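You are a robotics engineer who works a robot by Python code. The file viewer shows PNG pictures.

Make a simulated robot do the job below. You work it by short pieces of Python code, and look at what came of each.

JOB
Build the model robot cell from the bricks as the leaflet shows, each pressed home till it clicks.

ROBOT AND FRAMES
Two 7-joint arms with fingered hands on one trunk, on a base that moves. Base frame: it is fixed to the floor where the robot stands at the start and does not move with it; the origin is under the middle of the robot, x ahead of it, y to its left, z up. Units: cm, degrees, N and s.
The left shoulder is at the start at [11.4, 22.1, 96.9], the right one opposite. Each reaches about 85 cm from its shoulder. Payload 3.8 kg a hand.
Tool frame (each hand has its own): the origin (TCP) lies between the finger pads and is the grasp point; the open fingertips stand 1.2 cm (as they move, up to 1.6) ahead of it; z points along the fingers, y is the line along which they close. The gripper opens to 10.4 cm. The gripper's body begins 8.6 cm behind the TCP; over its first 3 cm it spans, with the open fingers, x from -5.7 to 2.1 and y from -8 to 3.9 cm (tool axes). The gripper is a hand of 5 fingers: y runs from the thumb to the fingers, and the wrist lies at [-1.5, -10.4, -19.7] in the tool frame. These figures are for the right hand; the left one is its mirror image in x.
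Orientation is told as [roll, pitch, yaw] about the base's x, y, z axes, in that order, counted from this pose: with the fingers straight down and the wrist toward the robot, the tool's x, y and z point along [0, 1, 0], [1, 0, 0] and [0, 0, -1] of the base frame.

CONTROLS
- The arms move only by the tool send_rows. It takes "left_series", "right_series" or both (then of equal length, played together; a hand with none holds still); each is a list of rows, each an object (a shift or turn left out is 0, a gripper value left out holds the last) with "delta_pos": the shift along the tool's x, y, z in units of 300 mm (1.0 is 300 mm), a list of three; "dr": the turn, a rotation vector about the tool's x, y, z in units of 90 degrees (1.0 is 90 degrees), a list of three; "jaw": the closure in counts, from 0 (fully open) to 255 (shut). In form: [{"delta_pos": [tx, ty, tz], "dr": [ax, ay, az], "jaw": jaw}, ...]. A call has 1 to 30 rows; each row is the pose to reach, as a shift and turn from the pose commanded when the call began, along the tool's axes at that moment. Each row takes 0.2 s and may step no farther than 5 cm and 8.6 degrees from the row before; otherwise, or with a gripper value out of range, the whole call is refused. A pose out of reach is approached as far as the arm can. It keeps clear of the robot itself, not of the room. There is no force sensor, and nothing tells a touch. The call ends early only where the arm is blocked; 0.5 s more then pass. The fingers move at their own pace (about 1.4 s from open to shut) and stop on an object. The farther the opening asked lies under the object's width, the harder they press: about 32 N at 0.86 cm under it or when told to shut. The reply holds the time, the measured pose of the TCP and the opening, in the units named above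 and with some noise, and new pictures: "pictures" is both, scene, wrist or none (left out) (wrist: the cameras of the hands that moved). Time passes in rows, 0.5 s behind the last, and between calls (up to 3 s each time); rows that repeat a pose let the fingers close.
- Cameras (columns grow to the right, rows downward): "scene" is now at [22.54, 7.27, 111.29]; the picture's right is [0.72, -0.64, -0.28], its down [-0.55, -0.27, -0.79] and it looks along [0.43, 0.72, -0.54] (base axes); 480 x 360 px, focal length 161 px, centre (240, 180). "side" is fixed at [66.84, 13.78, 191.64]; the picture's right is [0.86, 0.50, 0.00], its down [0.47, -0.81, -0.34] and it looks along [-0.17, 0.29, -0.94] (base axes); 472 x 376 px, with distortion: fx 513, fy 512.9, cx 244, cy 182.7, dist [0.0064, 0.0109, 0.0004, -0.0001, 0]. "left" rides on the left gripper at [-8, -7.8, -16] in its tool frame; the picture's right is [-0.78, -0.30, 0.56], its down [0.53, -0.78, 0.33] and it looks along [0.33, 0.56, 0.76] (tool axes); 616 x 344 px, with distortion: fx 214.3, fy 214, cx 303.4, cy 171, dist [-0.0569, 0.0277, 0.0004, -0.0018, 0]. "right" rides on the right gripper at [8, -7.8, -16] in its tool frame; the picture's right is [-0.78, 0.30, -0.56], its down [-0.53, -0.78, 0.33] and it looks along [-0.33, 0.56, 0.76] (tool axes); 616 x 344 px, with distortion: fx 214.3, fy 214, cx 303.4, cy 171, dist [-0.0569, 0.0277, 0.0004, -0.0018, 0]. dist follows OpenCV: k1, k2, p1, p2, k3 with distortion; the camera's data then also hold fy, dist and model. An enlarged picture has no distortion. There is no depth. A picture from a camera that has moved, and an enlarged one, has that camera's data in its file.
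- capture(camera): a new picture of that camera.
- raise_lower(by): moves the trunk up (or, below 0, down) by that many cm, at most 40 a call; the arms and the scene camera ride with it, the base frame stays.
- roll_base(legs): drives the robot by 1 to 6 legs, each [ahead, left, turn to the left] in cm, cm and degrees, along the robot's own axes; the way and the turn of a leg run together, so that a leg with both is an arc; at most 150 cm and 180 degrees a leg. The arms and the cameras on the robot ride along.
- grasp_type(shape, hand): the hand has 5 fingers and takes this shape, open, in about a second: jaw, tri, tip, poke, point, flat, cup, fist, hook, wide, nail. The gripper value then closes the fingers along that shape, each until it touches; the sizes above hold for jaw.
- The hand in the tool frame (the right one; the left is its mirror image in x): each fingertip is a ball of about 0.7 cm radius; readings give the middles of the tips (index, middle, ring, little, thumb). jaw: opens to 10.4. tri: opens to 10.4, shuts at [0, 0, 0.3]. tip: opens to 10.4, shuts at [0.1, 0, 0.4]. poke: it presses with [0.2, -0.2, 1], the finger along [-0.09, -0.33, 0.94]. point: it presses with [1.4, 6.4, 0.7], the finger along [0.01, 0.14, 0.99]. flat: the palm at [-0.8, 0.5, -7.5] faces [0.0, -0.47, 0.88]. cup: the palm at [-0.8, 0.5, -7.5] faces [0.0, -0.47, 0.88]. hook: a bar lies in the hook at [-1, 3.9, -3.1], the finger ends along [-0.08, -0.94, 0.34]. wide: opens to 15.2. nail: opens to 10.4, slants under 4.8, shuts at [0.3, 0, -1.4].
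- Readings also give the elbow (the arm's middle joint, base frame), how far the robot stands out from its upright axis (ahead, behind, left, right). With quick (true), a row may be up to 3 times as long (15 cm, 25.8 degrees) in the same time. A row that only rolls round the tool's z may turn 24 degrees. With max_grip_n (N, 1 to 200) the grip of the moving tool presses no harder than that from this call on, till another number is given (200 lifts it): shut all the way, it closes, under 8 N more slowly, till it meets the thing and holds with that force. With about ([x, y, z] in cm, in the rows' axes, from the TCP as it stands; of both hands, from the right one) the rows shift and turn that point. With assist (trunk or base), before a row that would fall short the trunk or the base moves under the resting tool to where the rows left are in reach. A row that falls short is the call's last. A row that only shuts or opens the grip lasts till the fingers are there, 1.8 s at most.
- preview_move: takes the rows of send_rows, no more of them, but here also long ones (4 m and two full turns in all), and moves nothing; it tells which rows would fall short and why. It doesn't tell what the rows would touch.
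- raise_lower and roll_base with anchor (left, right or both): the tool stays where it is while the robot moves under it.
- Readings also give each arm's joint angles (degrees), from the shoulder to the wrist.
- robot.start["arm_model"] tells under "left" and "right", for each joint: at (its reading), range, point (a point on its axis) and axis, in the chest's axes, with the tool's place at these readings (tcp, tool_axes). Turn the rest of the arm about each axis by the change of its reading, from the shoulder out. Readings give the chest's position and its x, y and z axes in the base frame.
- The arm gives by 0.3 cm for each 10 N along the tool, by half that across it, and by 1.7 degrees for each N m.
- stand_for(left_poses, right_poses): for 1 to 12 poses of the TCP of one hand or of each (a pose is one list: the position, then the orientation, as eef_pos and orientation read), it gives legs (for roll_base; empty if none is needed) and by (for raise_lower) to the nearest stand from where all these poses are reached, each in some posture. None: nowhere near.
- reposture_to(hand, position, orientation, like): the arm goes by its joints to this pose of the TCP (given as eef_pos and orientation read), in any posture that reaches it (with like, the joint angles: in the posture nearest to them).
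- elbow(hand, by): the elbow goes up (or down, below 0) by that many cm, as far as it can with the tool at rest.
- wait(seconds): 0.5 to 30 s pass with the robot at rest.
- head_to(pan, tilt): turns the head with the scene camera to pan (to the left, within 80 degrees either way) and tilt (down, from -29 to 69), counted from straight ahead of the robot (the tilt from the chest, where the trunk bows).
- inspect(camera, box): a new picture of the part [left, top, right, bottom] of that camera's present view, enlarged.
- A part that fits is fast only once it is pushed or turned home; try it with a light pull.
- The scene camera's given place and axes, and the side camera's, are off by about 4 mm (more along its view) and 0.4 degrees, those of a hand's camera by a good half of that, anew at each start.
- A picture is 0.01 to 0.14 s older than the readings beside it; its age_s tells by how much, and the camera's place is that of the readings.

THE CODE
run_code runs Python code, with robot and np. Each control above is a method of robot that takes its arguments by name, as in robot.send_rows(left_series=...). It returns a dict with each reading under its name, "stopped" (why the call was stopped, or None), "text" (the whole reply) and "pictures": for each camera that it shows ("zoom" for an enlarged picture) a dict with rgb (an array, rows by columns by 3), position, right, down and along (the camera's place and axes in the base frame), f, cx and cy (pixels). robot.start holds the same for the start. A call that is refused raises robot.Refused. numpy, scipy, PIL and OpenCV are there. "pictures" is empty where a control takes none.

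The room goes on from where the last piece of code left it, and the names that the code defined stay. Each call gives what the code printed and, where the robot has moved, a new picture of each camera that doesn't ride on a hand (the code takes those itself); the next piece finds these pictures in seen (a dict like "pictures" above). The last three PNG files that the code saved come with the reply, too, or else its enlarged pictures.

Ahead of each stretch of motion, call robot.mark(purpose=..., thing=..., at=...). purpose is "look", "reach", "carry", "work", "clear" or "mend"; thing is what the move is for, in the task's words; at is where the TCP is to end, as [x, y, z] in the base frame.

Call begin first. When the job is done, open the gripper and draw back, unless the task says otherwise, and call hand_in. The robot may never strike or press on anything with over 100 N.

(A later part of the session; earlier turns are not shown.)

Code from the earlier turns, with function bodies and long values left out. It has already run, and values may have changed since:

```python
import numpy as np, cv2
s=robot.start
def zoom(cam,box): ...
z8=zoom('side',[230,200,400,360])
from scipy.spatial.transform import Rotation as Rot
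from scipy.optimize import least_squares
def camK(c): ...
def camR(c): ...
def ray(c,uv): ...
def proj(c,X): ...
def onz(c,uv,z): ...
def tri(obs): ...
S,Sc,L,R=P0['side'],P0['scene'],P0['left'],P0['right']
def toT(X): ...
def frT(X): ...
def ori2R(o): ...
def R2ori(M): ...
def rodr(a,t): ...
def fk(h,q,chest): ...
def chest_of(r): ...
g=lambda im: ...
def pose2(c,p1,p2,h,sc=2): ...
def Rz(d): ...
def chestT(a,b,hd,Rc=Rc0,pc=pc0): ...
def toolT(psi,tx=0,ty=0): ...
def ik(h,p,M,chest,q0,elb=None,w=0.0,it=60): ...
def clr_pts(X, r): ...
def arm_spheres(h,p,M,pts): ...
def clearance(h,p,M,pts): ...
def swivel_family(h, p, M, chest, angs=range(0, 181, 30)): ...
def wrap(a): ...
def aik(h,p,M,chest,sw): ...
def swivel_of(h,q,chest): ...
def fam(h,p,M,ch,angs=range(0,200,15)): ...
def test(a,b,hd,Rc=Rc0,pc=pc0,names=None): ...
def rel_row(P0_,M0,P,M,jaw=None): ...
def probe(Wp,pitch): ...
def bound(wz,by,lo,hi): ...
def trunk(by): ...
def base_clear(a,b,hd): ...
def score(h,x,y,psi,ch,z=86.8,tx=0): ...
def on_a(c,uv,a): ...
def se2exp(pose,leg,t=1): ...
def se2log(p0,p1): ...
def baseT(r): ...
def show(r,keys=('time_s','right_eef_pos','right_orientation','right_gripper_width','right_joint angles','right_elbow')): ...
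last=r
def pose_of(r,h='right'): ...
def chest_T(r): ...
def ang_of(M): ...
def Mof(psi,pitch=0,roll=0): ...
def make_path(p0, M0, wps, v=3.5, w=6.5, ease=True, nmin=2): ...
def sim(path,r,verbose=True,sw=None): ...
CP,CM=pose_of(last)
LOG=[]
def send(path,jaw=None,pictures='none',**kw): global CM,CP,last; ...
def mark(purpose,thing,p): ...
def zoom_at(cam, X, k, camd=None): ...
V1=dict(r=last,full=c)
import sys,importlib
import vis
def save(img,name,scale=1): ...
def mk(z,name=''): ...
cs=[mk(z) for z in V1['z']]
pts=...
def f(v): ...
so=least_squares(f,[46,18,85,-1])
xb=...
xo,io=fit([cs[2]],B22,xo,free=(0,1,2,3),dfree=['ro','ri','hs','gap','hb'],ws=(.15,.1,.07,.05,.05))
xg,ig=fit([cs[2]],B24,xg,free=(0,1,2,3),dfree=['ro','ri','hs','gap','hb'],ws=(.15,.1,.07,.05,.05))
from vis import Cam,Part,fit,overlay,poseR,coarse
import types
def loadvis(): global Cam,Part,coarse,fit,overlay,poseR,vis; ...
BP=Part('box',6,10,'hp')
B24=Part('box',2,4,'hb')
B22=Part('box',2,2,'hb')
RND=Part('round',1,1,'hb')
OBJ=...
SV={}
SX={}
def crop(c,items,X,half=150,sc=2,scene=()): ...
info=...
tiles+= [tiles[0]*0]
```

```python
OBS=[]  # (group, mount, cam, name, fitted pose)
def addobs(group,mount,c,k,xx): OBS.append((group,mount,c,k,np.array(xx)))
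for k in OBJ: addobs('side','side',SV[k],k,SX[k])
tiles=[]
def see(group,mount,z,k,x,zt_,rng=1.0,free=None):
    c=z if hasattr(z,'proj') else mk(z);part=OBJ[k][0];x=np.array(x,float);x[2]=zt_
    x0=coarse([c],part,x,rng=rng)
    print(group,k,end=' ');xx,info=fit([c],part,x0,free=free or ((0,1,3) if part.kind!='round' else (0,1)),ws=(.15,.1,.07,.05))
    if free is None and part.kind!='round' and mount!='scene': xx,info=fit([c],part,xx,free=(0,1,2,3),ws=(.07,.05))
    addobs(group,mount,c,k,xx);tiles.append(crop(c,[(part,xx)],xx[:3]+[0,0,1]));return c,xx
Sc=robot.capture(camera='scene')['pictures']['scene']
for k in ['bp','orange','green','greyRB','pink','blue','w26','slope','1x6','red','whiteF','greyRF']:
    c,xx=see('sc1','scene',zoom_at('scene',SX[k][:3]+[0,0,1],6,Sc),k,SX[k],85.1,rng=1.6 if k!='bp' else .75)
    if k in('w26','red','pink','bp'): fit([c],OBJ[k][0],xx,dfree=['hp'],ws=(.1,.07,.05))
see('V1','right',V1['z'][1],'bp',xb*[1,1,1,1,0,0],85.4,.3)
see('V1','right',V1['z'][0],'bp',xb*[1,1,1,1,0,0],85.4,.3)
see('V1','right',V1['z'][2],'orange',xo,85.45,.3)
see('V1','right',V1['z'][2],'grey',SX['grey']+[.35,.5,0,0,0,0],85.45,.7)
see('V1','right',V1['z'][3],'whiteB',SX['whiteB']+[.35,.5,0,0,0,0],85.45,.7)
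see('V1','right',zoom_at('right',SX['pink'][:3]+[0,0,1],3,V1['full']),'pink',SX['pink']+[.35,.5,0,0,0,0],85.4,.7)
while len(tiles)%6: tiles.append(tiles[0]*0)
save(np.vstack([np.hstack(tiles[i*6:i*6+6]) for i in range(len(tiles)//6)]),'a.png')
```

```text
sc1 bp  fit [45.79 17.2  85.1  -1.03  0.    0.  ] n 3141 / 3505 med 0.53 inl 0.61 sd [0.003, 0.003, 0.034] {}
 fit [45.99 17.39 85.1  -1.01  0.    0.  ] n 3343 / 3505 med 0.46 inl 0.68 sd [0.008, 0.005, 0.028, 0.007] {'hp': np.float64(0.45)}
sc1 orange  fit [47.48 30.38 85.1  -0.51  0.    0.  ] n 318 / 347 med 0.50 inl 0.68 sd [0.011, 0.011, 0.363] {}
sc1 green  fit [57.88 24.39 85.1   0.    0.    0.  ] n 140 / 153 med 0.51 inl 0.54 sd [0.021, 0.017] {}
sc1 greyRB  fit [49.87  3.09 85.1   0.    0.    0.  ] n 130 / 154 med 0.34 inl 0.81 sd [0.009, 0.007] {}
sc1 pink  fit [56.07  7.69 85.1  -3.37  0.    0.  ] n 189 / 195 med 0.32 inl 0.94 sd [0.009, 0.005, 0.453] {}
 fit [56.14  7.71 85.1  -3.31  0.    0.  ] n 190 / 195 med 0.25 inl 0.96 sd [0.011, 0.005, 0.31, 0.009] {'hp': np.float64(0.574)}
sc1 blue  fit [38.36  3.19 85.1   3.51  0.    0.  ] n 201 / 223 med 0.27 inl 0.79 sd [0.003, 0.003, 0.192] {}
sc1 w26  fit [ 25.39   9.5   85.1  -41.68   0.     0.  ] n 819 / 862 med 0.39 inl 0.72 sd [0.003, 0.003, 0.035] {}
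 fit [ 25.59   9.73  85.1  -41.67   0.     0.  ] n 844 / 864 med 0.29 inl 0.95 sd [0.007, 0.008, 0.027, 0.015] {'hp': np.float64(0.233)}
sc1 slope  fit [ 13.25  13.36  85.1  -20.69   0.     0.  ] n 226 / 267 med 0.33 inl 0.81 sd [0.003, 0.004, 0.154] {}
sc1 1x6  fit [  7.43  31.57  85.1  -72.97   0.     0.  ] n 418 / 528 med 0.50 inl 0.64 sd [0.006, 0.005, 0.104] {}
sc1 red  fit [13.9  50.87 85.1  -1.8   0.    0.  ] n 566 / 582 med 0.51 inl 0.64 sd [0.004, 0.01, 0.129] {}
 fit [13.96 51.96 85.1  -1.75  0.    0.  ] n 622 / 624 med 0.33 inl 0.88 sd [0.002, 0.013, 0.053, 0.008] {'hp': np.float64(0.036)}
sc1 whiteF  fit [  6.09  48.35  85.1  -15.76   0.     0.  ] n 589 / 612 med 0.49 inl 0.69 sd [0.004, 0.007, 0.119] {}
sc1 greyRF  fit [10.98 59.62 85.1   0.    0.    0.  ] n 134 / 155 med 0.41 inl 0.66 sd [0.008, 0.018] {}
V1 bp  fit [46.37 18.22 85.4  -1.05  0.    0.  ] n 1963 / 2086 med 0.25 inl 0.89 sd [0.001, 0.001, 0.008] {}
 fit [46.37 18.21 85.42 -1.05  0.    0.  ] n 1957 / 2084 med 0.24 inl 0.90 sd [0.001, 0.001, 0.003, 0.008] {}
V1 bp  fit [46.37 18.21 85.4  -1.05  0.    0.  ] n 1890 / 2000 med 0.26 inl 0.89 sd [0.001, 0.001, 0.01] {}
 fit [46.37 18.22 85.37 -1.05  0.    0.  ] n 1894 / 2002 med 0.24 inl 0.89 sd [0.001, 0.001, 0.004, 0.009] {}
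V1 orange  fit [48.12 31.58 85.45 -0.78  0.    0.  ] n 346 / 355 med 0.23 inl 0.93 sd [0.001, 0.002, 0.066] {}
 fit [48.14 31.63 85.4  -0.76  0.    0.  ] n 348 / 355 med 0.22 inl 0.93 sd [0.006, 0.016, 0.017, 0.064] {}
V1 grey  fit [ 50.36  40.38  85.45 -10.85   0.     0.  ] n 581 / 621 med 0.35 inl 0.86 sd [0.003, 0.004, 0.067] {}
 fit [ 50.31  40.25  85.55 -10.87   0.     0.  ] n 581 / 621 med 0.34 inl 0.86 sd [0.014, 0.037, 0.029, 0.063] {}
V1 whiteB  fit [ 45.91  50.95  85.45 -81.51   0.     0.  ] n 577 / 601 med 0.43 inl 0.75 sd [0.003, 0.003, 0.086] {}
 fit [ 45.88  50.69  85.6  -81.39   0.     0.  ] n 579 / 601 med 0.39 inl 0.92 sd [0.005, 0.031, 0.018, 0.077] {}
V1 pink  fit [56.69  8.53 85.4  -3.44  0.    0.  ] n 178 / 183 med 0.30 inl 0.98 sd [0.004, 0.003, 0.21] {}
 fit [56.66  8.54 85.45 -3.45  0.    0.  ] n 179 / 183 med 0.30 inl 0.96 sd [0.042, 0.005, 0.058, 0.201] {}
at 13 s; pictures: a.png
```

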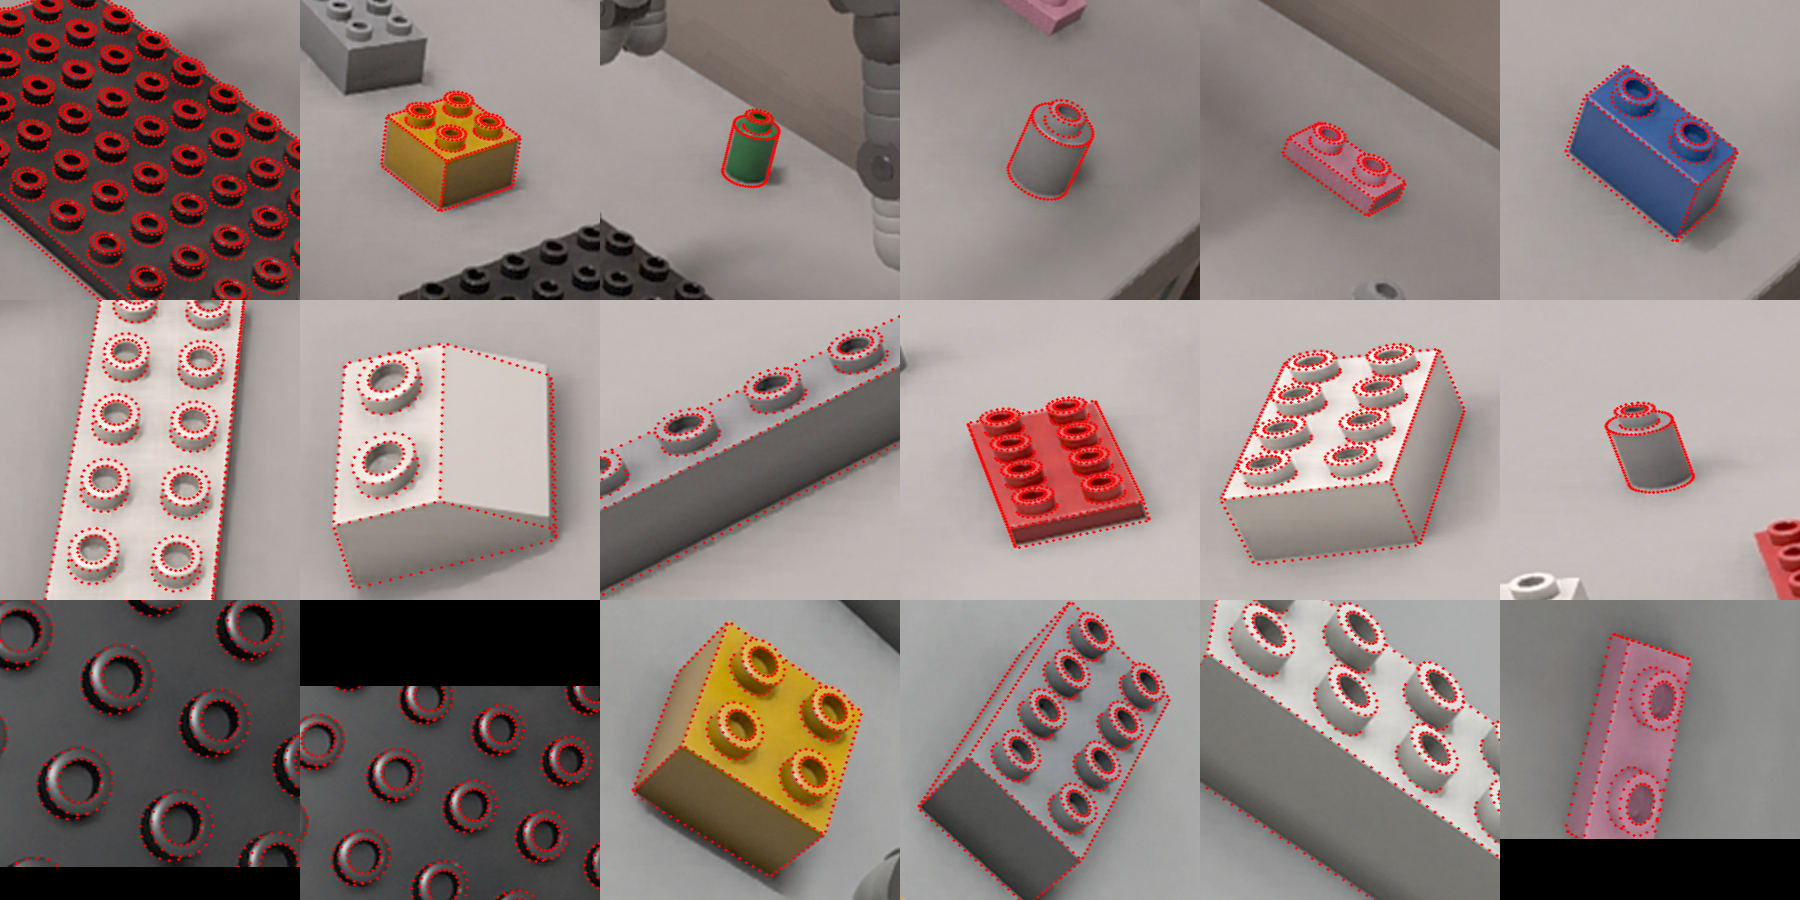

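```python
def pert(c,*vs):
    R_,p=c.R,c.pos
    for v in vs:
        p=p+R_.T@v[:3];R_=Rot.from_rotvec(v[3:],degrees=True).as_matrix().T@R_
    o=Cam(R_,p,c.f,c.cx,c.cy,c.rgb,c.name);o._g=c._g;return o
def keypts(part,x):
    st=part.studs(vis.D);h=part.H(vis.D);lo,hi=st.min(0),st.max(0)
    K=np.array([[lo[0],lo[1],h+.2],[hi[0],lo[1],h+.2],[lo[0],hi[1],h+.2],[hi[0],hi[1],h+.2]]);K=np.unique(K,axis=0)
    return K@poseR(x).T+x[:3]
PRI={'side':([.4,.4,.6],.4),'scene':([.4,.4,.6],.4),'right':([.22,.22,.3],.22),'left':([.22,.22,.3],.22)}
def bundle(OBS,verbose=True,extra=None):
    ks=sorted({o[3] for o in OBS});ms=sorted({o[1] for o in OBS});gs=sorted({o[0] for o in OBS if o[1]!='side'})
    x0=np.r_[85.2,np.concatenate([[o for o in OBS if o[3]==k][0][4][[0,1,3]] for k in ks]),np.zeros(6*len(ms)+6*len(gs))]
    meas=[o[2].proj(keypts(OBJ[o[3]][0],o[4])) for o in OBS]
    def unp(v):
        X={k:np.array([v[1+3*i],v[2+3*i],v[0],v[3+3*i],0,0]) for i,k in enumerate(ks)};n=1+3*len(ks)
        Mo={m:v[n+6*i:n+6*i+6] for i,m in enumerate(ms)};n+=6*len(ms)
        G={g_:v[n+6*i:n+6*i+6] for i,g_ in enumerate(gs)};G['side']=np.zeros(6);return X,Mo,G
    def f(v):
        X,Mo,G=unp(v);r=[]
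        for o,u in zip(OBS,meas):
            r.append(((pert(o[2],G[o[0]],Mo[o[1]]).proj(keypts(OBJ[o[3]][0],X[o[3]]))-u)/(0.6 if o[1]!='scene' else 1.0)).ravel())
        for m in ms:r+=[Mo[m][:3]/PRI[m][0],Mo[m][3:]/PRI[m][1]]
        for g_ in gs:r+=[G[g_][:3]/.06,G[g_][3:]/.1]
        r.append([X[k][3]*.01 for k in ks if OBJ[k][0].kind=='round'])
        if extra:r.append(extra(Mo))
        return np.concatenate(r)
    so=least_squares(f,x0,loss='soft_l1',f_scale=2);X,Mo,G=unp(so.x);sd=np.sqrt(np.diag(np.linalg.pinv(so.jac.T@so.jac)));Xs,Ms,Gs=unp(sd)
    if verbose:
        print('table z %.2f +- %.2f'%(so.x[0],sd[0]),'rms',np.sqrt(np.mean(so.fun**2)))
        for m in ms:print(m,Mo[m],'+-',Ms[m])
        for g_ in gs:print(g_,G[g_])
        print({k:X[k][[0,1,3]].round(2).tolist() for k in ks})
    return X,Mo,G
X,MO,G=bundle(OBS)
def refit_all():
    for i,o in enumerate(OBS):
        c=pert(o[2],G[o[0]],MO[o[1]]);part=OBJ[o[3]][0]
        xx,info=fit([c],part,X[o[3]],free=(0,1,3) if part.kind!='round' else (0,1),ws=(.1,.07,.05),verbose=False)
        # express in the raw camera
        Rr=o[2].R.T@c.R;p=o[2].pos+Rr@(xx[:3]-c.pos);Mm=Rr@poseR(xx);yaw=np.degrees(np.arctan2(Mm[1,0],Mm[0,0]));rv=Rot.from_matrix(Mm@vis.Rzd(-yaw)).as_rotvec(degrees=True)
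        OBS[i]=o[:4]+(np.r_[p,yaw+rv[2],rv[:2]],)
refit_all();X,MO,G=bundle(OBS)
for k in ['pink','red','w26','bp','blue','orange','whiteF','green','greyRB','slope']:
    cams=[pert(o[2],G[o[0]],MO[o[1]]) for o in OBS if o[3]==k]
    print(k,end='');fit(cams,OBJ[k][0],X[k],free=(0,1,2),dfree=['ro','ri','hs',OBJ[k][0].hk,'rr' if OBJ[k][0].kind=='round' else 'gap']+(['lip'] if k=='slope' else []),ws=(.07,.05,.05))
```

```text
table z 85.22 +- 0.24 rms 0.5357922344983733
right [-0.11  0.11  0.02 -0.19 -0.09 -0.12] +- [0.2  0.2  0.25 0.14 0.15 0.16]
scene [-0.06 -0.67 -0.17  0.02 -0.08  0.08] +- [0.22 0.23 0.26 0.12 0.18 0.14]
side [ 0.07 -0.04  0.28  0.07  0.18 -0.09] +- [0.3  0.28 0.26 0.14 0.16 0.19]
V1 [-0.01  0.01  0.   -0.04 -0.02 -0.02]
sc1 [-0.   -0.01 -0.    0.   -0.    0.01]
{'1x6': [7.36, 32.66, -73.16], 'blue': [38.81, 3.75, 3.79], 'bp': [46.35, 17.98, -0.98], 'green': [58.73, 25.3, 0.0], 'grey': [50.31, 40.12, -10.88], 'greyRB': [50.51, 3.63, -0.0], 'greyRF': [11.0, 61.42, -0.0], 'orange': [48.1, 31.38, -0.68], 'pink': [56.73, 8.29, -3.17], 'red': [13.95, 52.35, -1.72], 'slope': [13.29, 14.1, -20.84], 'w26': [25.63, 10.15, -41.65], 'whiteB': [45.86, 50.57, -81.4], 'whiteF': [6.01, 49.82, -16.0]}
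table z 85.22 +- 0.23 rms 0.223300498107902
right [-0.1   0.11  0.02 -0.22 -0.09 -0.13] +- [0.2  0.19 0.25 0.14 0.15 0.16]
scene [-0.05 -0.63 -0.17  0.05 -0.07  0.09] +- [0.21 0.22 0.26 0.12 0.18 0.14]
side [ 0.05 -0.04  0.29  0.07  0.19 -0.1 ] +- [0.29 0.27 0.25 0.14 0.16 0.19]
V1 [-0.01  0.01  0.   -0.04 -0.02 -0.03]
sc1 [-0.   -0.01 -0.    0.   -0.    0.01]
{'1x6': [7.38, 32.64, -73.08], 'blue': [38.83, 3.73, 3.65], 'bp': [46.37, 17.99, -1.01], 'green': [58.75, 25.29, -0.0], 'grey': [50.33, 40.11, -10.86], 'greyRB': [50.53, 3.62, 0.0], 'greyRF': [11.02, 61.39, 0.0], 'orange': [48.12, 31.37, -0.67], 'pink': [56.76, 8.29, -3.26], 'red': [13.96, 52.33, -1.72], 'slope': [13.31, 14.09, -20.74], 'w26': [25.65, 10.14, -41.64], 'whiteB': [45.88, 50.55, -81.36], 'whiteF': [6.03, 49.8, -16.01]}
pink fit [56.76  8.28 85.27 -3.26  0.    0.  ] n 564 / 584 med 0.15 inl 0.91 sd [0.002, 0.001, 0.004, 0.002, 0.001, 0.003, 0.004, 0.001] {'ro': np.float64(0.46), 'ri': np.float64(0.285), 'hs': np.float64(0.432), 'hp': np.float64(0.572), 'gap': np.float64(0.023)}
red fit [13.97 52.33 85.25 -1.72  0.    0.  ] n 1180 / 1192 med 0.20 inl 0.89 sd [0.001, 0.002, 0.004, 0.001, 0.001, 0.003, 0.004, 0.001] {'ro': np.float64(0.465), 'ri': np.float64(0.29), 'hs': np.float64(0.403), 'hp': np.float64(0.618), 'gap': np.float64(0.03)}
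w26 fit [ 25.65  10.14  85.3  -41.64   0.     0.  ] n 1706 / 1735 med 0.20 inl 0.92 sd [0.001, 0.001, 0.007, 0.001, 0.001, 0.003, 0.007, 0.001] {'ro': np.float64(0.46), 'ri': np.float64(0.296), 'hs': np.float64(0.411), 'hp': np.float64(0.569), 'gap': np.float64(0.02)}
bp fit [46.37 17.99 85.27 -1.    0.    0.  ] n 10844 / 11181 med 0.30 inl 0.81 sd [0.001, 0.001, 0.003, 0.001, 0.001, 0.002, 0.004, 0.001] {'ro': np.float64(0.459), 'ri': np.float64(0.297), 'hs': np.float64(0.398), 'hp': np.float64(0.6), 'gap': np.float64(0.026)}
blue fit [38.83  3.73 85.28  3.65  0.    0.  ] n 450 / 459 med 0.21 inl 0.91 sd [0.001, 0.002, 0.005, 0.002, 0.002, 0.006, 0.007, 0.001] {'ro': np.float64(0.458), 'ri': np.float64(0.295), 'hs': np.float64(0.427), 'hb': np.float64(1.842), 'gap': np.float64(0.027)}
orange fit [48.12 31.37 85.25 -0.67  0.    0.  ] n 1036 / 1065 med 0.21 inl 0.89 sd [0.001, 0.002, 0.005, 0.001, 0.001, 0.003, 0.005, 0.001] {'ro': np.float64(0.454), 'ri': np.float64(0.293), 'hs': np.float64(0.418), 'hb': np.float64(1.874), 'gap': np.float64(0.031)}
whiteF fit [  6.02  49.8   85.23 -16.01   0.     0.  ] n 1210 / 1246 med 0.17 inl 0.97 sd [0.001, 0.002, 0.003, 0.001, 0.001, 0.002, 0.003, 0.001] {'ro': np.float64(0.458), 'ri': np.float64(0.285), 'hs': np.float64(0.413), 'hb': np.float64(1.913), 'gap': np.float64(0.024)}
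green fit [58.75 25.3  85.27 -0.    0.    0.  ] n 308 / 316 med 0.29 inl 0.90 sd [0.003, 0.004, 0.01, 0.004, 0.004, 0.012, 0.013, 0.003] {'ro': np.float64(0.456), 'ri': np.float64(0.299), 'hs': np.float64(0.417), 'hb': np.float64(1.825), 'rr': np.float64(0.769)}
greyRB fit [50.54  3.62 85.27  0.    0.    0.  ] n 298 / 317 med 0.23 inl 0.89 sd [0.003, 0.002, 0.008, 0.003, 0.003, 0.01, 0.009, 0.002] {'ro': np.float64(0.451), 'ri': np.float64(0.294), 'hs': np.float64(0.435), 'hb': np.float64(1.835), 'rr': np.float64(0.774)}
slope fit [ 13.31  14.09  85.18 -20.74   0.     0.  ] n 492 / 534 med 0.14 inl 0.96 sd [0.001, 0.001, 0.008, 0.001, 0.001, 0.003, 0.009, 0.001, 0.009] {'ro': np.float64(0.463), 'ri': np.float64(0.294), 'hs': np.float64(0.414), 'hb': np.float64(1.947), 'gap': np.float64(0.024), 'lip': np.float64(0.725)}
at 13 s; pictures: none, as the robot has not moved
```

```python
vis.D.update(ro=0.46,ri=0.295,hs=0.415,gap=0.025,hp=0.62,hb=1.91,rr=0.775,lip=0.68)
def tips_T(r):
    p,M=pose_of(r);return p+np.array(r['right_fingertips'])@M.T
def draw_ball(im,c,P,rad,sc=2,col=(255,0,0)):
    v=P-c.pos;d=np.linalg.norm(v);v/=d;e1=np.cross(v,[0,0,1.]);e1/=np.linalg.norm(e1);e2=np.cross(v,e1);t=np.linspace(0,2*np.pi,50)[:,None]
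    for p in c.proj(P+rad*(np.cos(t)*e1+np.sin(t)*e2)): cv2.circle(im,(int((p[0]*sc-.5)*16),int((p[1]*sc-.5)*16)),14,col,-1,cv2.LINE_AA,4)
tp=tips_T(last);ims=[];TV={}
for cam,full,grp in (('right',V1['full'],'V1'),('scene',Sc,'sc1'),('side',S,'side')):
    row=[]
    for i in (0,4):
        z=zoom_at(cam,tp[i],6,full);c=pert(mk(z),G[grp],MO[cam]);im=overlay(c,[],sc=3);TV[cam,i]=z
        for j in (0,1,4):draw_ball(im,c,tp[j],.7,3)
        u=(c.proj(tp[i])[0]*3).astype(int);pad=np.pad(im,((300,300),(300,300),(0,0)));row.append(pad[u[1]:u[1]+600,u[0]:u[0]+600])
    ims.append(np.vstack(row))
save(np.hstack(ims),'a.png')
```

```text
at 13 s; pictures: a.png
```

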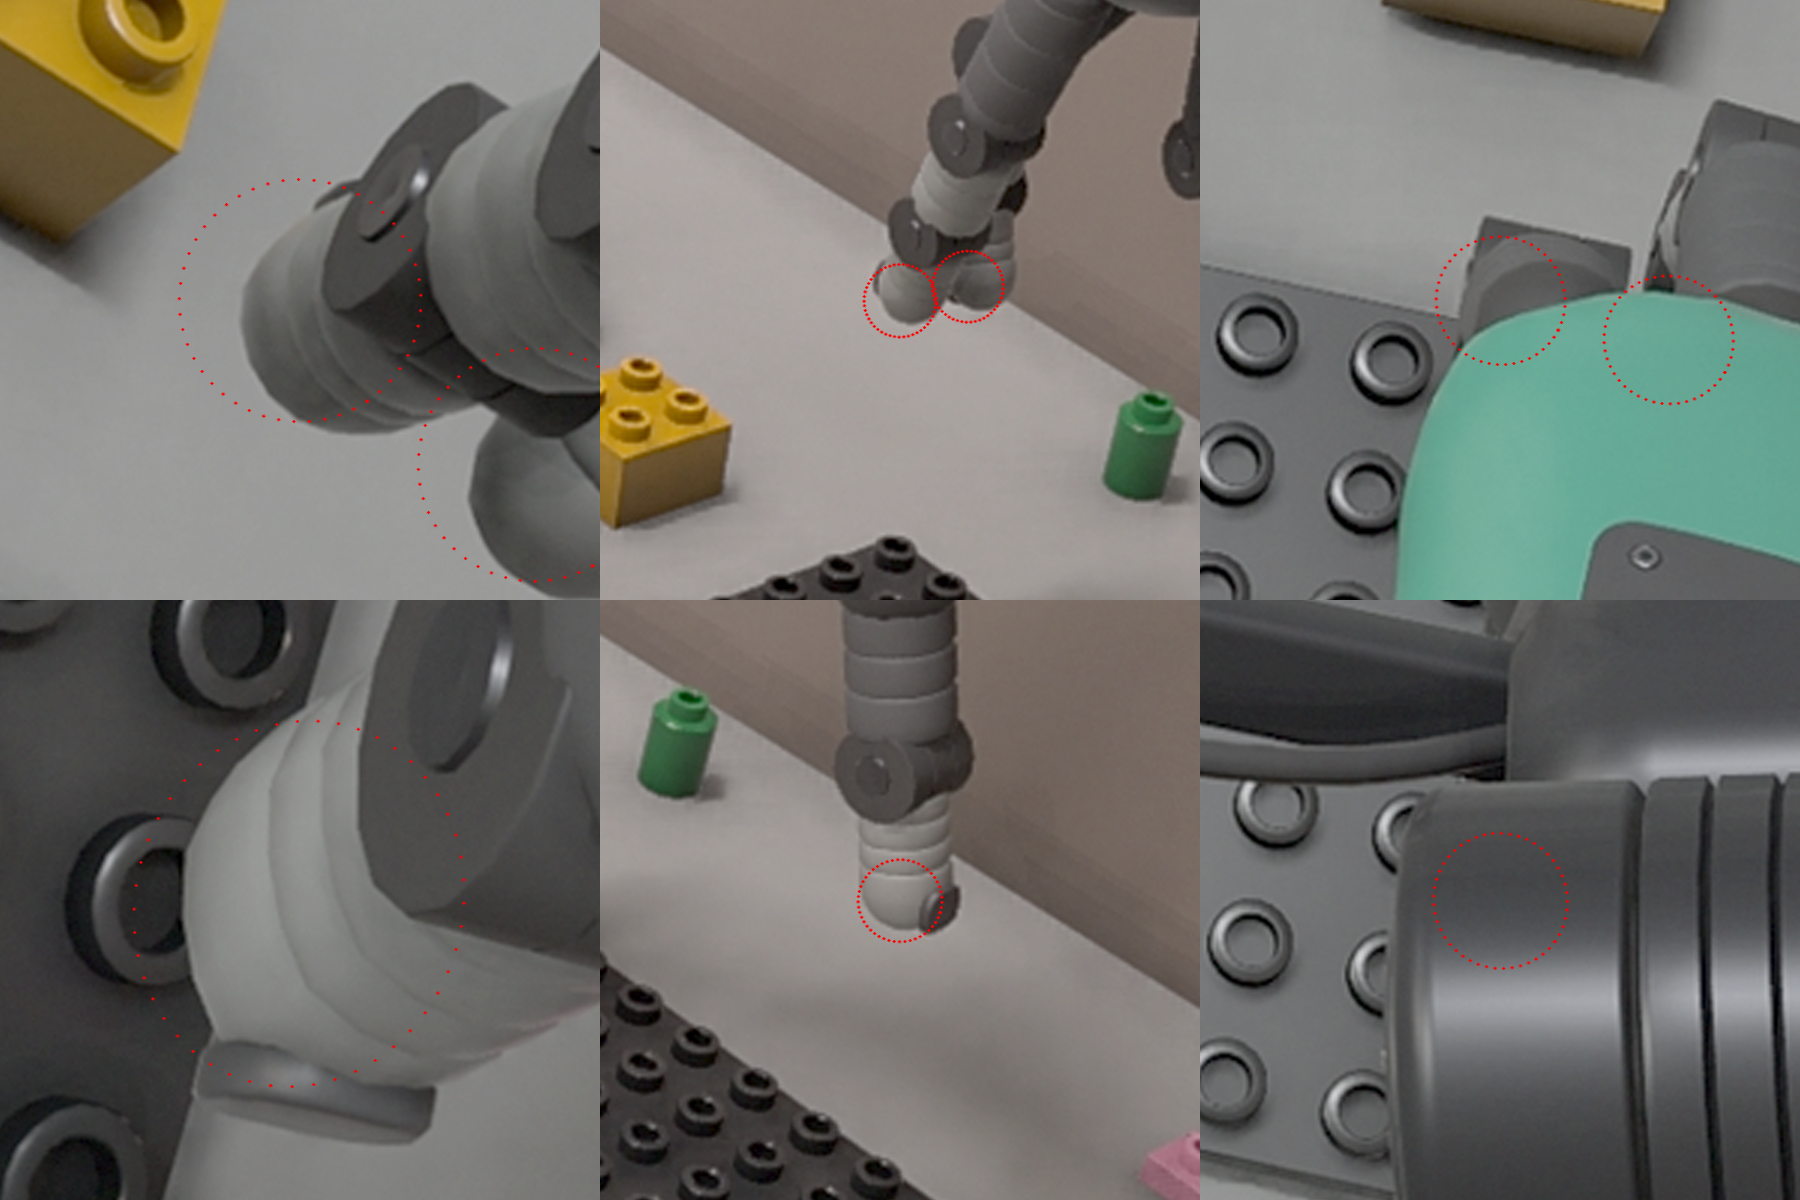

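```python
def send(path,jaw=None,**kw):
    global CP,CM,last
    out=None
    jl=list(jaw) if isinstance(jaw,(list,np.ndarray)) else [jaw]*len(path)
    for i in range(0,len(path),30):
        ch=path[i:i+30]
        rows=[rel_row(CP,CM,p,M,j) for (p,M),j in zip(ch,jl[i:i+30])]
        out=robot.send_rows(right_series=rows,**kw);last=out
        CP,CM=np.array(ch[-1][0],float),ch[-1][1]
        p,M=pose_of(out);LOG.append((CP.copy(),CM.copy(),out))
        extra={k:v for k,v in out.items() if k not in s and k!='pictures' and 'allow a turn' not in k}
        print('t',out['time_s'],'stop',out['stopped'],extra,'cmd',CP,ang_of(CM),'\n  meas-cmd',p-CP,Rot.from_matrix(M@CM.T).as_rotvec(degrees=True),'w',out['right_gripper_width'],'tips',[out['right_fingertips'][j] for j in(0,1,4)],'\n  q',out['right_joint angles'],'elb',toT(out['right_elbow']).round(0),'sw %.0f'%swivel_of('right',out['right_joint angles'],chest_T(out)))
        if out['stopped'] or extra: print(out['text']);break
    return out
ZT=85.1
xg=X['grey']
path=make_path(CP,CM,[(49.3,30,91.5,81),(xg[0],xg[1],ZT+4.3,90+xg[3])])
w=sim(path,last,False);print(w)
r=send(path,jaw=52)
def hand_view():
    return robot.capture(camera='right')['pictures']['right']
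V2=dict(r=last,full=hand_view());V2['z']=[zoom_at('right',xg[:3]+[0,0,1.5],4,V2['full']),zoom_at('right',X['whiteB'][:3]+[0,0,1.5],6,V2['full']),zoom_at('right',X['orange'][:3]+[0,0,1.5],4,V2['full'])]
tiles=[]
for z,k in zip(V2['z'],['grey','whiteB','orange']): see('V2','right',z,k,X[k]+[0,.1,0,0,0,0],85.4,.5)
X,MO,G=bundle(OBS)
c=pert(mk(V2['z'][0]),G['V2'],MO['right']);im=overlay(c,[(B24,X['grey'])])
for j in (0,1,4):draw_ball(im,c,tips_T(last)[j],.7,2,(0,255,0))
save(im,'a.png');save(V2['full']['rgb'],'b.png',2)
```

```text
[ 4.47 14.96  2.98]
t 15.2 stop None {} cmd [50.33 40.11 89.4 ] [79.14  0.    0.  ] 
  meas-cmd [-0.17  0.14 -0.07] [-0.06  0.22  0.26] w 8.19 tips [[0.95, 4.96, 0.42], [-0.84, 4.86, 0.41], [-0.04, -4.89, 0.28]] 
  q [110.4, 39.2, -88.7, 46.3, 84.8, -58.8, 8.3] elb [ 45.  -3. 106.] sw 88
V2 grey  fit [50.2  40.43 85.4  -9.9   0.    0.  ] n 41 / 626 med 0.53 inl 0.66 sd [0.031, 0.012, 0.653] {}
 fit [ 50.12  40.4   85.48 -10.56   0.     0.  ] n 41 / 626 med 0.51 inl 0.66 sd [0.109, 0.041, 0.116, 1.056] {}
V2 whiteB  fit [ 45.67  50.71  85.4  -81.46   0.     0.  ] n 603 / 615 med 0.38 inl 0.89 sd [0.001, 0.001, 0.033] {}
 fit [ 45.65  50.65  85.46 -81.42   0.     0.  ] n 592 / 615 med 0.24 inl 0.94 sd [0.001, 0.004, 0.004, 0.018] {}
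V2 orange  fit [47.88 31.51 85.4  -0.71  0.    0.  ] n 357 / 362 med 0.29 inl 0.85 sd [0.001, 0.001, 0.044] {}
 fit [47.91 31.5  85.33 -0.73  0.    0.  ] n 358 / 362 med 0.24 inl 0.90 sd [0.003, 0.001, 0.007, 0.032] {}
table z 85.21 +- 0.24 rms 0.7966488038364233
right [-0.01  0.1   0.17  0.14 -0.22 -0.25] +- [0.19 0.19 0.25 0.14 0.14 0.15]
scene [ 0.04 -0.62 -0.08  0.14 -0.3  -0.1 ] +- [0.22 0.22 0.26 0.12 0.17 0.13]
side [-0.25 -0.23  0.31  0.03  0.31 -0.49] +- [0.3  0.28 0.25 0.14 0.15 0.16]
V1 [-0.04 -0.08 -0.04 -0.17  0.   -0.16]
V2 [ 0.04  0.09  0.05  0.25 -0.04  0.09]
sc1 [ 0.   -0.01 -0.    0.01 -0.02 -0.01]
{'1x6': [7.3, 32.58, -72.65], 'blue': [38.89, 3.88, 3.98], 'bp': [46.37, 18.19, -0.66], 'green': [58.71, 25.58, 0.0], 'grey': [50.21, 40.44, -10.33], 'greyRB': [50.6, 3.84, 0.0], 'greyRF': [10.77, 61.33, 0.0], 'orange': [48.02, 31.57, -0.31], 'pink': [56.81, 8.56, -2.94], 'red': [13.77, 52.3, -1.39], 'slope': [13.33, 14.07, -20.39], 'w26': [25.68, 10.2, -41.29], 'whiteB': [45.68, 50.76, -81.08], 'whiteF': [5.85, 49.71, -15.65]}
at 15 s; pictures: scene, side, a.png, b.png
```

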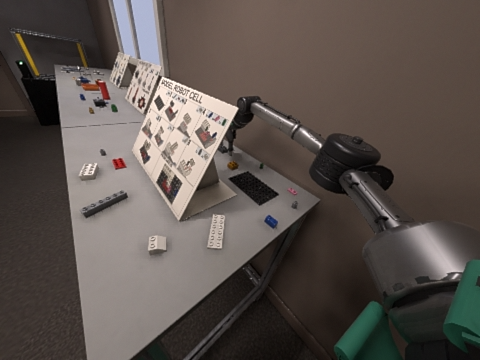

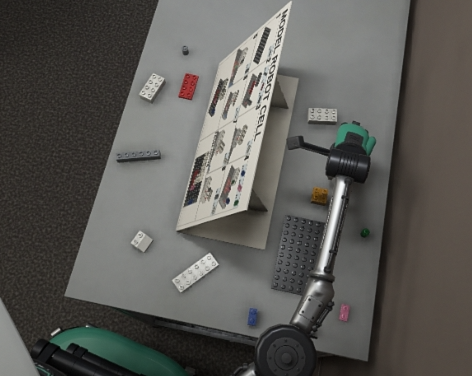

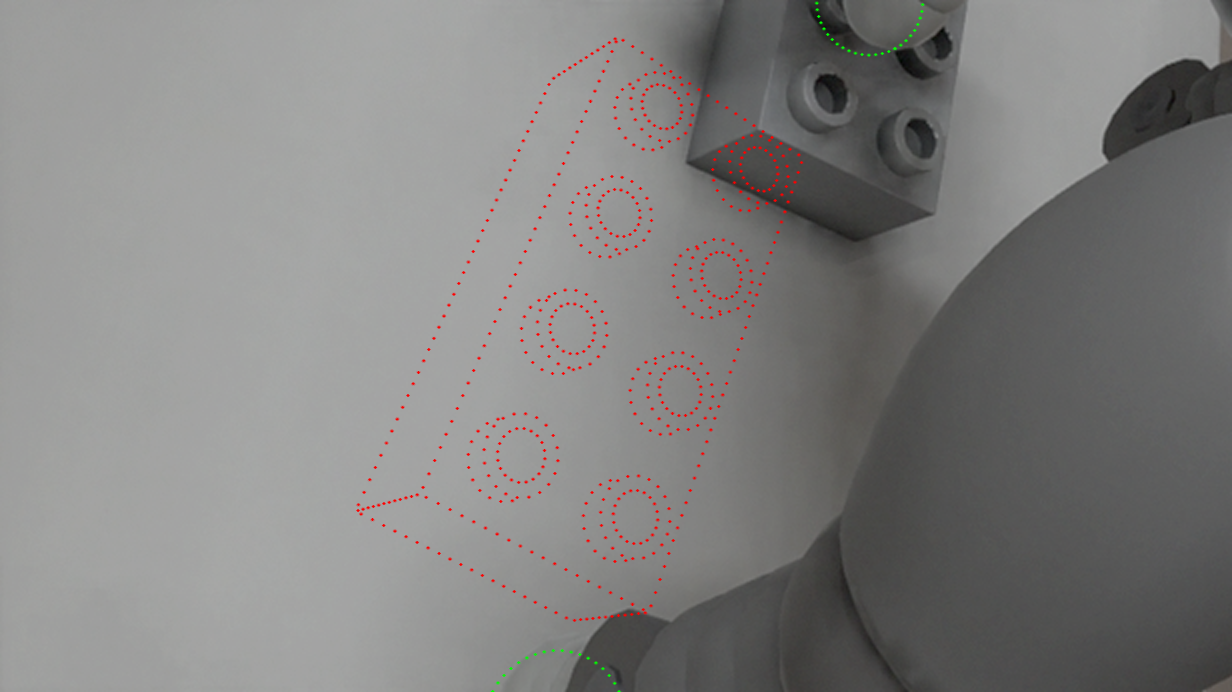

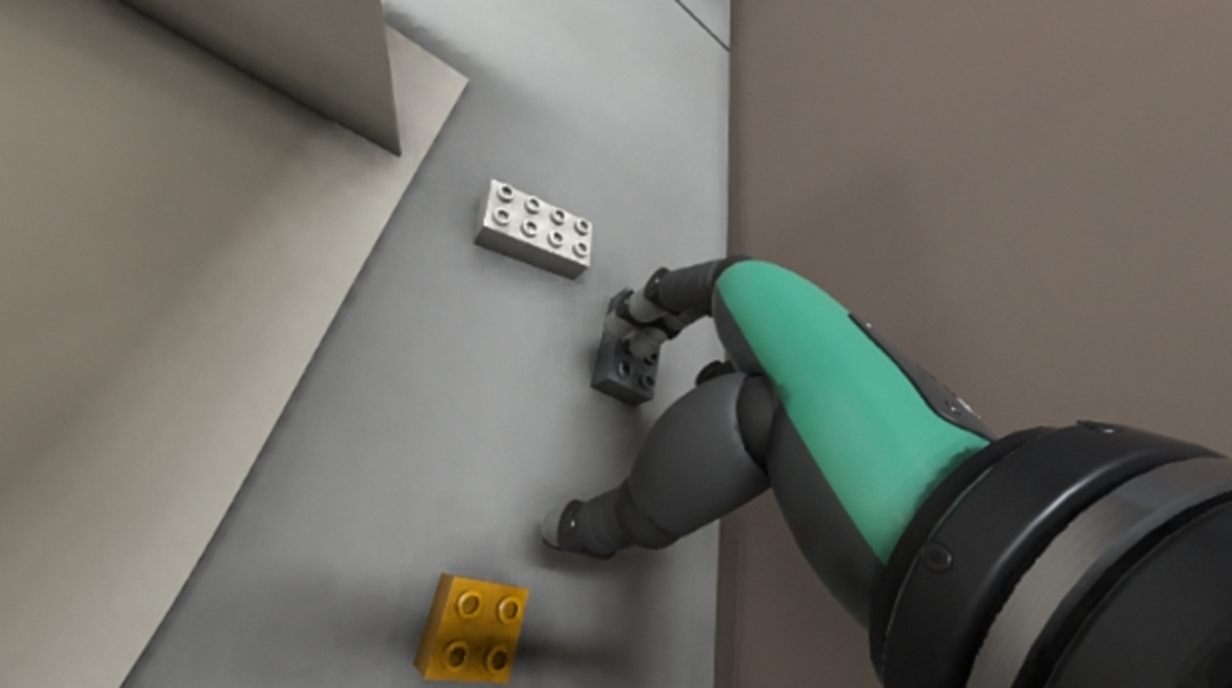

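```python
OBS=[o for o in OBS if not(o[0]=='V2' and o[3]=='grey')]
X,MO,G=bundle(OBS)
zg=zoom('right',[250,135,374,205]);c=pert(mk(zg),G['V2'],MO['right'])
cf=V2['full'];pA=toT(onz(cf,(623/2,370/2),87.5));pB=toT(onz(cf,(647/2,382/2),87.5));print(pA,pB)
ya=np.degrees(np.arctan2(*(pB-pA)[1::-1]));ctr=(pA+pB)/2+vis.Rzd(ya)@np.array([0,2.4,0])
c.balls=[(tips_T(last)[j],.9) for j in(0,1)]
x0=coarse([c],B24,[ctr[0],ctr[1],85.25,ya],rng=.6,yaws=range(-8,9,2));xg2,info=fit([c],B24,x0,ws=(.12,.1,.07,.05))
save(overlay(c,[(B24,xg2)]),'a.png')
print(last['text'])
zs=zoom_at('side',[50,45,90],3,S);save(g(zs['rgb']),'b.png',2)
```

```text
table z 85.22 +- 0.23 rms 0.2566214145302721
right [-0.11  0.04  0.06 -0.12 -0.16 -0.28] +- [0.2  0.19 0.24 0.12 0.13 0.15]
scene [-0.02 -0.59 -0.23  0.08 -0.23 -0.03] +- [0.21 0.22 0.26 0.12 0.16 0.13]
side [ 0.07 -0.08  0.33  0.06  0.1  -0.3 ] +- [0.29 0.27 0.25 0.13 0.15 0.16]
V1 [-0.05 -0.   -0.05 -0.02 -0.06 -0.03]
V2 [ 0.04  0.01  0.05 -0.01  0.03 -0.02]
sc1 [-0.   -0.01 -0.    0.   -0.01 -0.  ]
{'1x6': [7.2, 32.56, -72.87], 'blue': [38.75, 3.77, 3.87], 'bp': [46.24, 18.05, -0.78], 'green': [58.58, 25.39, 0.0], 'grey': [50.11, 40.18, -10.65], 'greyRB': [50.45, 3.7, -0.0], 'greyRF': [10.73, 61.31, 0.0], 'orange': [47.93, 31.43, -0.48], 'pink': [56.66, 8.39, -3.03], 'red': [13.71, 52.26, -1.51], 'slope': [13.2, 14.02, -20.53], 'w26': [25.55, 10.12, -41.43], 'whiteB': [45.62, 50.6, -81.2], 'whiteF': [5.78, 49.7, -15.8]}
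[52.25 44.07 87.5 ] [53.95 43.99 87.5 ]
 fit [53.2  46.39 85.25 -2.68  0.    0.  ] n 343 / 504 med 0.26 inl 0.88 sd [0.002, 0.001, 0.034] {}
time_s: 15.2
left_eef_pos: [-10.55, 3.39, 112.76]
left_orientation: [-0.1, 0.0, 98.1]
left_gripper_width: 10.37
left_shape: jaw
left_fingertips: [[-0.62, 5.77, 0.26], [1.11, 5.87, 0.32], [2.81, 5.94, -0.03], [4.29, 5.77, -1.85], [-0.01, -5.88, 0.24]]
left_joint angles: [-40.6, 77.7, 121.6, 113.3, 102.8, -115.5, 14.2]
left_elbow: [-12.84, -22.5, 103.33]
right_eef_pos: [62.81, 61.26, 89.33]
right_orientation: [0.2, 0.1, 98.2]
right_gripper_width: 8.19
right_shape: tri
right_fingertips: [[0.95, 4.96, 0.42], [-0.84, 4.86, 0.41], [-2.46, -0.69, -5.49], [-3.73, -0.85, -6.04], [-0.04, -4.89, 0.28]]
right_joint angles: [110.4, 39.2, -88.7, 46.3, 84.8, -58.8, 8.3]
right_elbow: [71.7, 18.86, 105.96]
right joints allow a turn about the tool's z of: [60.0, -20.0]
trunk travel left (down, up): [-13.3, 32.3]
robot x, y, heading: [38.57, -19.38, 98.2]
stands out: [83.7, 36.2, 57.3, 43.6]
chest position: [37.8, -14.68, 104.96]
chest axes: [[-0.1384, 0.9522, -0.2723], [-0.9896, -0.1438, -0.0001], [-0.0393, 0.2695, 0.9622]]
head pan, tilt: [-31.9, 22.1]
at 15 s; pictures: a.png, b.png
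```

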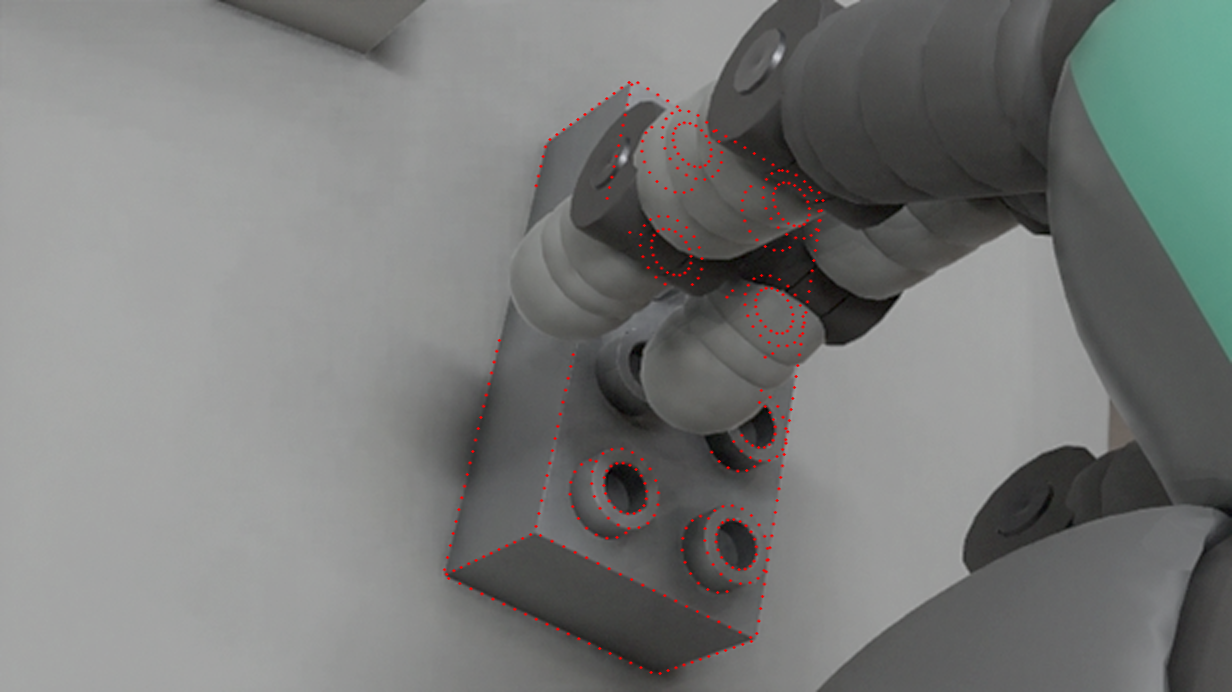

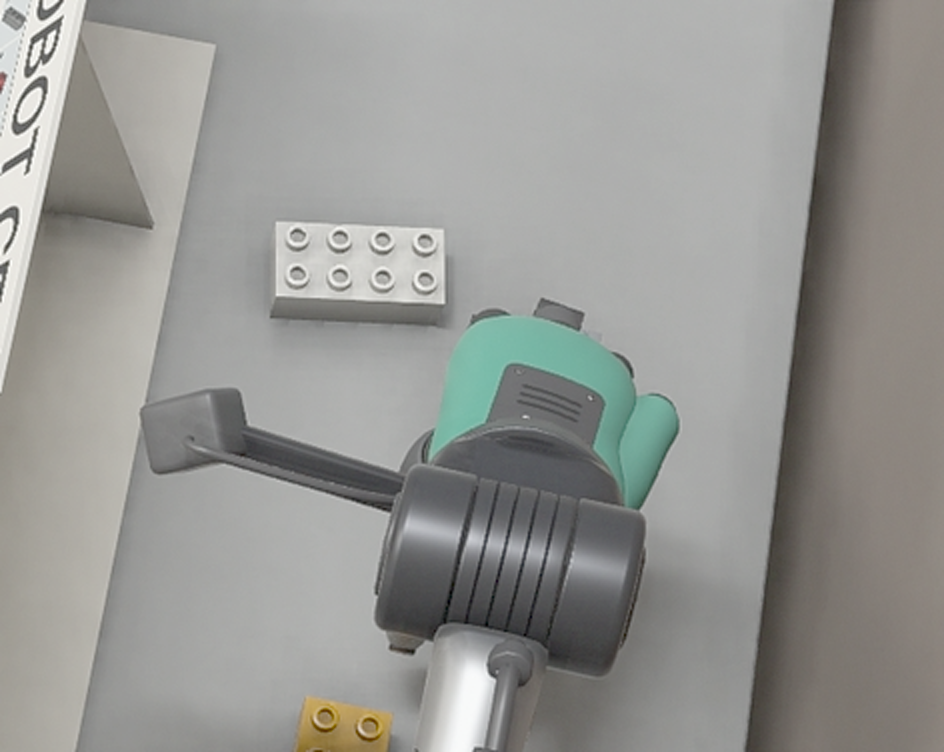

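```python
X['grey']=xg2;OBS=[o for o in OBS if o[3]!='grey']
def ride(b0,b1,r=None,n=8,verbose=True):
    r=r or last;leg=se2log(b0,b1);p,M=pose_of(r);pts=fk('right',r['right_joint angles'],chest_T(r))[2];w=np.array([99,99,99.,99])
    for t in np.linspace(0,1,n+1):
        b=se2exp(b0,leg,t);Q=Rz(b[2]-b0[2]);mv=lambda P:(P-[b0[0],b0[1],0])@Q.T+[b[0],b[1],0]
        c=np.r_[clearance('right',mv(p),Q@M,mv(pts)),base_clear(*b)];w=np.minimum(w,c)
        if verbose:print(b.round(1),mv(p).round(1),ang_of(Q@M)[0].round(0),c.round(1))
    return leg,w
def drive(b1,**kw):
    global CP,CM,last
    b0=baseT(last);leg=se2log(b0,b1);r=robot.roll_base(legs=[leg],**kw);last=r
    CP,CM=pose_of(r);CM=Mof(ang_of(CM)[0]) if np.abs(ang_of(CM)[1:]).max()<.6 else CM
    print('base',baseT(r),r['stopped'],r.get('cut short'),'tcp',CP,ang_of(CM),'t',r['time_s']);return r
b0=baseT(last);leg,w=ride(b0,[15.5,-29.3,87.5])
mark('mend','dark grey 2x4 brick',[xg2[0],xg2[1],ZT+1.7])
send(make_path(CP,CM,[(CP[0],CP[1],ZT+7,ang_of(CM)[0])],v=2))
r=drive([15.5,-29.3,87.5])
V3=dict(r=last,full=hand_view());save(V3['full']['rgb'],'b.png',2)
```

```text
[  1.2 -28.3  79.4] [50.2 40.2 89.3] 79.0 [ 7.7 15.1  5.7  2.7]
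[  3.  -28.5  80.4] [50.7 40.9 89.3] 80.0 [ 7.1 15.1  6.3  2.6]
[  4.8 -28.7  81.4] [51.3 41.5 89.3] 81.0 [ 6.6 15.   6.8  2.8]
[  6.6 -28.9  82.4] [51.8 42.1 89.3] 82.0 [ 6.1 14.8  7.4  2.9]
[  8.3 -29.   83.4] [52.3 42.8 89.3] 83.0 [ 5.7 14.7  7.9  2.8]
[ 10.1 -29.2  84.5] [52.8 43.4 89.3] 84.0 [ 5.2 14.6  8.5  3. ]
[ 11.9 -29.2  85.5] [53.3 44.1 89.3] 85.0 [ 4.7 14.5  9.   3.2]
[ 13.7 -29.3  86.5] [53.8 44.8 89.3] 86.0 [ 4.3 14.4  9.6  3.2]
[ 15.5 -29.3  87.5] [54.3 45.4 89.3] 88.0 [ 3.2 14.4 10.1  3.4]
t 16.2 stop None {} cmd [50.33 40.11 92.1 ] [79.14  0.    0.  ] 
  meas-cmd [-0.03 -0.09 -0.14] [0.04 0.2  0.26] w 8.19 tips [[0.95, 4.96, 0.42], [-0.84, 4.86, 0.41], [-0.04, -4.89, 0.28]] 
  q [112.5, 38.4, -87.6, 44.8, 84.6, -61.7, 7.3] elb [ 45.  -3. 107.] sw 86
base [ 15.55 -29.36  87.8 ] None None tcp [54.27 45.48 91.93] [87.6  0.   0. ] t 18.0
at 18 s; pictures: scene, side, b.png
```

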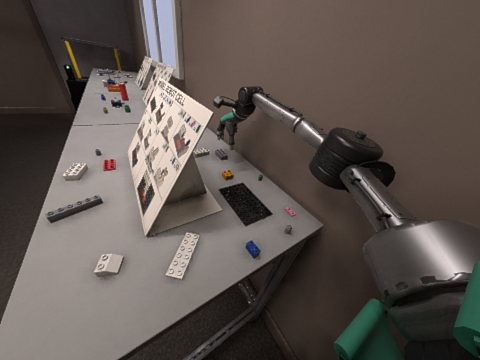

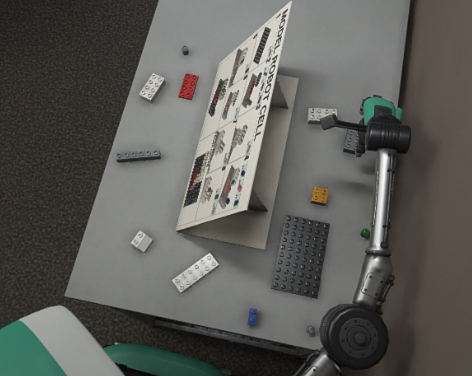

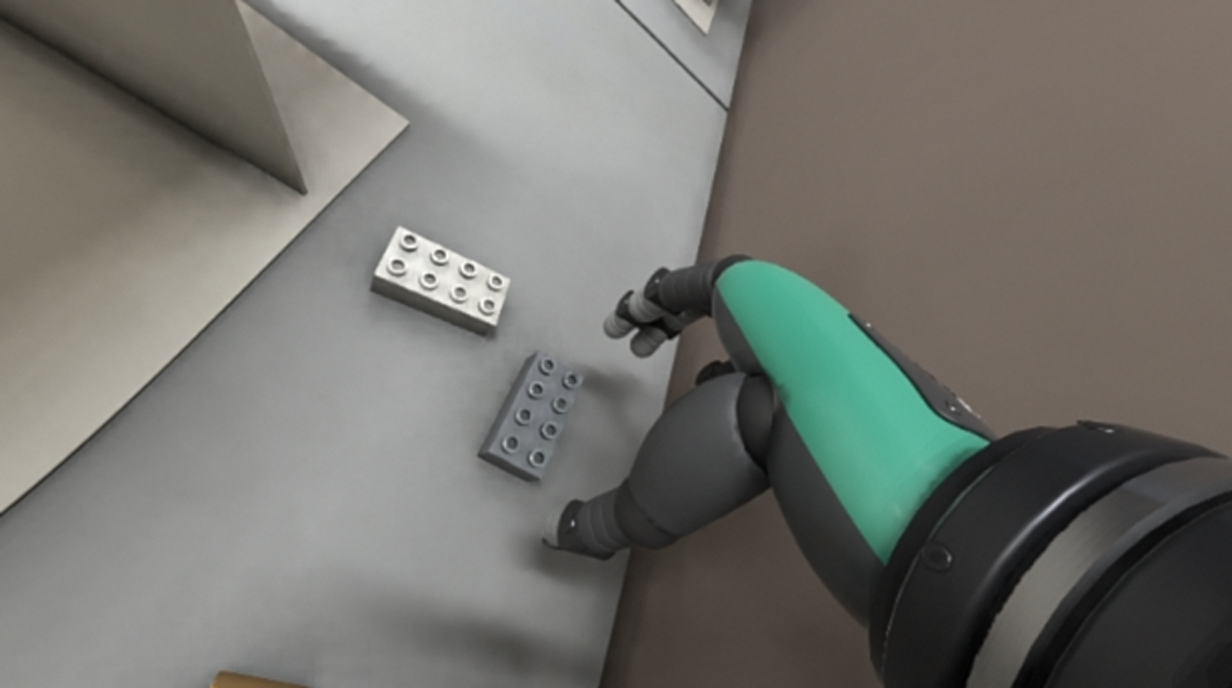

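```python
def hcam(Xp,k,full=None):
    z=zoom_at('right',Xp,k,full);c=pert(mk(z),MO['right']);tp=tips_T(last);p,M=pose_of(last)
    c.balls=[(tp[j]+M@np.array([0,0,-t]),.85) for j in(0,1,4) for t in (0,.8,1.6)]
    return c
def locate(k,x,zoomk=4,rng=.5,yaws=(0,),free=None,scene=(),full=None,fn=None):
    part=OBJ[k][0];x=np.array(x,float);c=hcam(x[:3]+[0,0,part.H(vis.D)*.7],zoomk,full)
    x0=coarse([c],part,x,rng=rng,yaws=yaws,scene=scene)
    xx,info=fit([c],part,x0,free=(0,1,3) if part.kind!='round' else (0,1),ws=(.15,.1,.07),scene=scene,verbose=False)
    print(k,end='');xx,info=fit([c],part,xx,free=free or ((0,1,2,3) if part.kind!='round' else (0,1)),ws=(.07,.05,.05),scene=scene)
    if fn:save(overlay(c,[(part,xx)],scene=scene),fn)
    return xx,c
xg3,c=locate('grey',xg2,fn='a.png',full=V3['full'])
xw,c=locate('whiteB',X['whiteB'],zoomk=5,full=V3['full'])
print(pose_of(last)[0],ang_of(pose_of(last)[1]))
print(sim(make_path(CP,CM,[(xg3[0],xg3[1],ZT+4.5,90+xg3[3]),(xg3[0],xg3[1],ZT+1.7,90+xg3[3])],v=1.5),last))
```

```text
grey fit [53.11 46.48 85.08 -2.63  0.    0.  ] n 609 / 626 med 0.11 inl 0.98 sd [0.001, 0.001, 0.003, 0.009] {}
whiteB fit [ 45.52  50.66  85.12 -81.17   0.     0.  ] n 577 / 596 med 0.14 inl 0.96 sd [0.0, 0.002, 0.003, 0.01] {}
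[54.27 45.48 91.93] [87.6 -0.1  0.2]
0 [53.9 45.8 91.5] [88.  0.  0.] q [112.  37. -88.  44.  84. -61.   7.] e0.0 sw86 elb [ 54.   3. 107.] [ 4.  14.8  8.9]
1 [53.3 46.3 90.5] [87.  0.  0.] q [111.  36. -88.  42.  84. -60.   8.] e0.0 sw87 elb [ 54.   3. 106.] [ 4.6 14.5  8.7]
2 [53.1 46.5 89.3] [87.  0.  0.] q [110.  36. -88.  42.  84. -59.   8.] e0.0 sw87 elb [ 54.   3. 106.] [ 4.7 14.2  9. ]
3 [53.1 46.5 88.1] [87.  0.  0.] q [109.  36. -88.  43.  84. -58.   9.] e0.0 sw88 elb [ 54.   3. 105.] [ 4.5 13.8  9.6]
4 [53.1 46.5 87.2] [87.  0.  0.] q [108.  36. -88.  43.  84. -57.   9.] e0.0 sw88 elb [ 54.   3. 105.] [ 4.4 13.5 10.1]
5 [53.1 46.5 86.8] [87.  0.  0.] q [108.  36. -89.  43.  84. -56.   9.] e0.0 sw88 elb [ 54.   3. 105.] [ 4.4 13.4 10.3]
[ 3.96 13.38  8.67]
at 18 s; pictures: a.png
```

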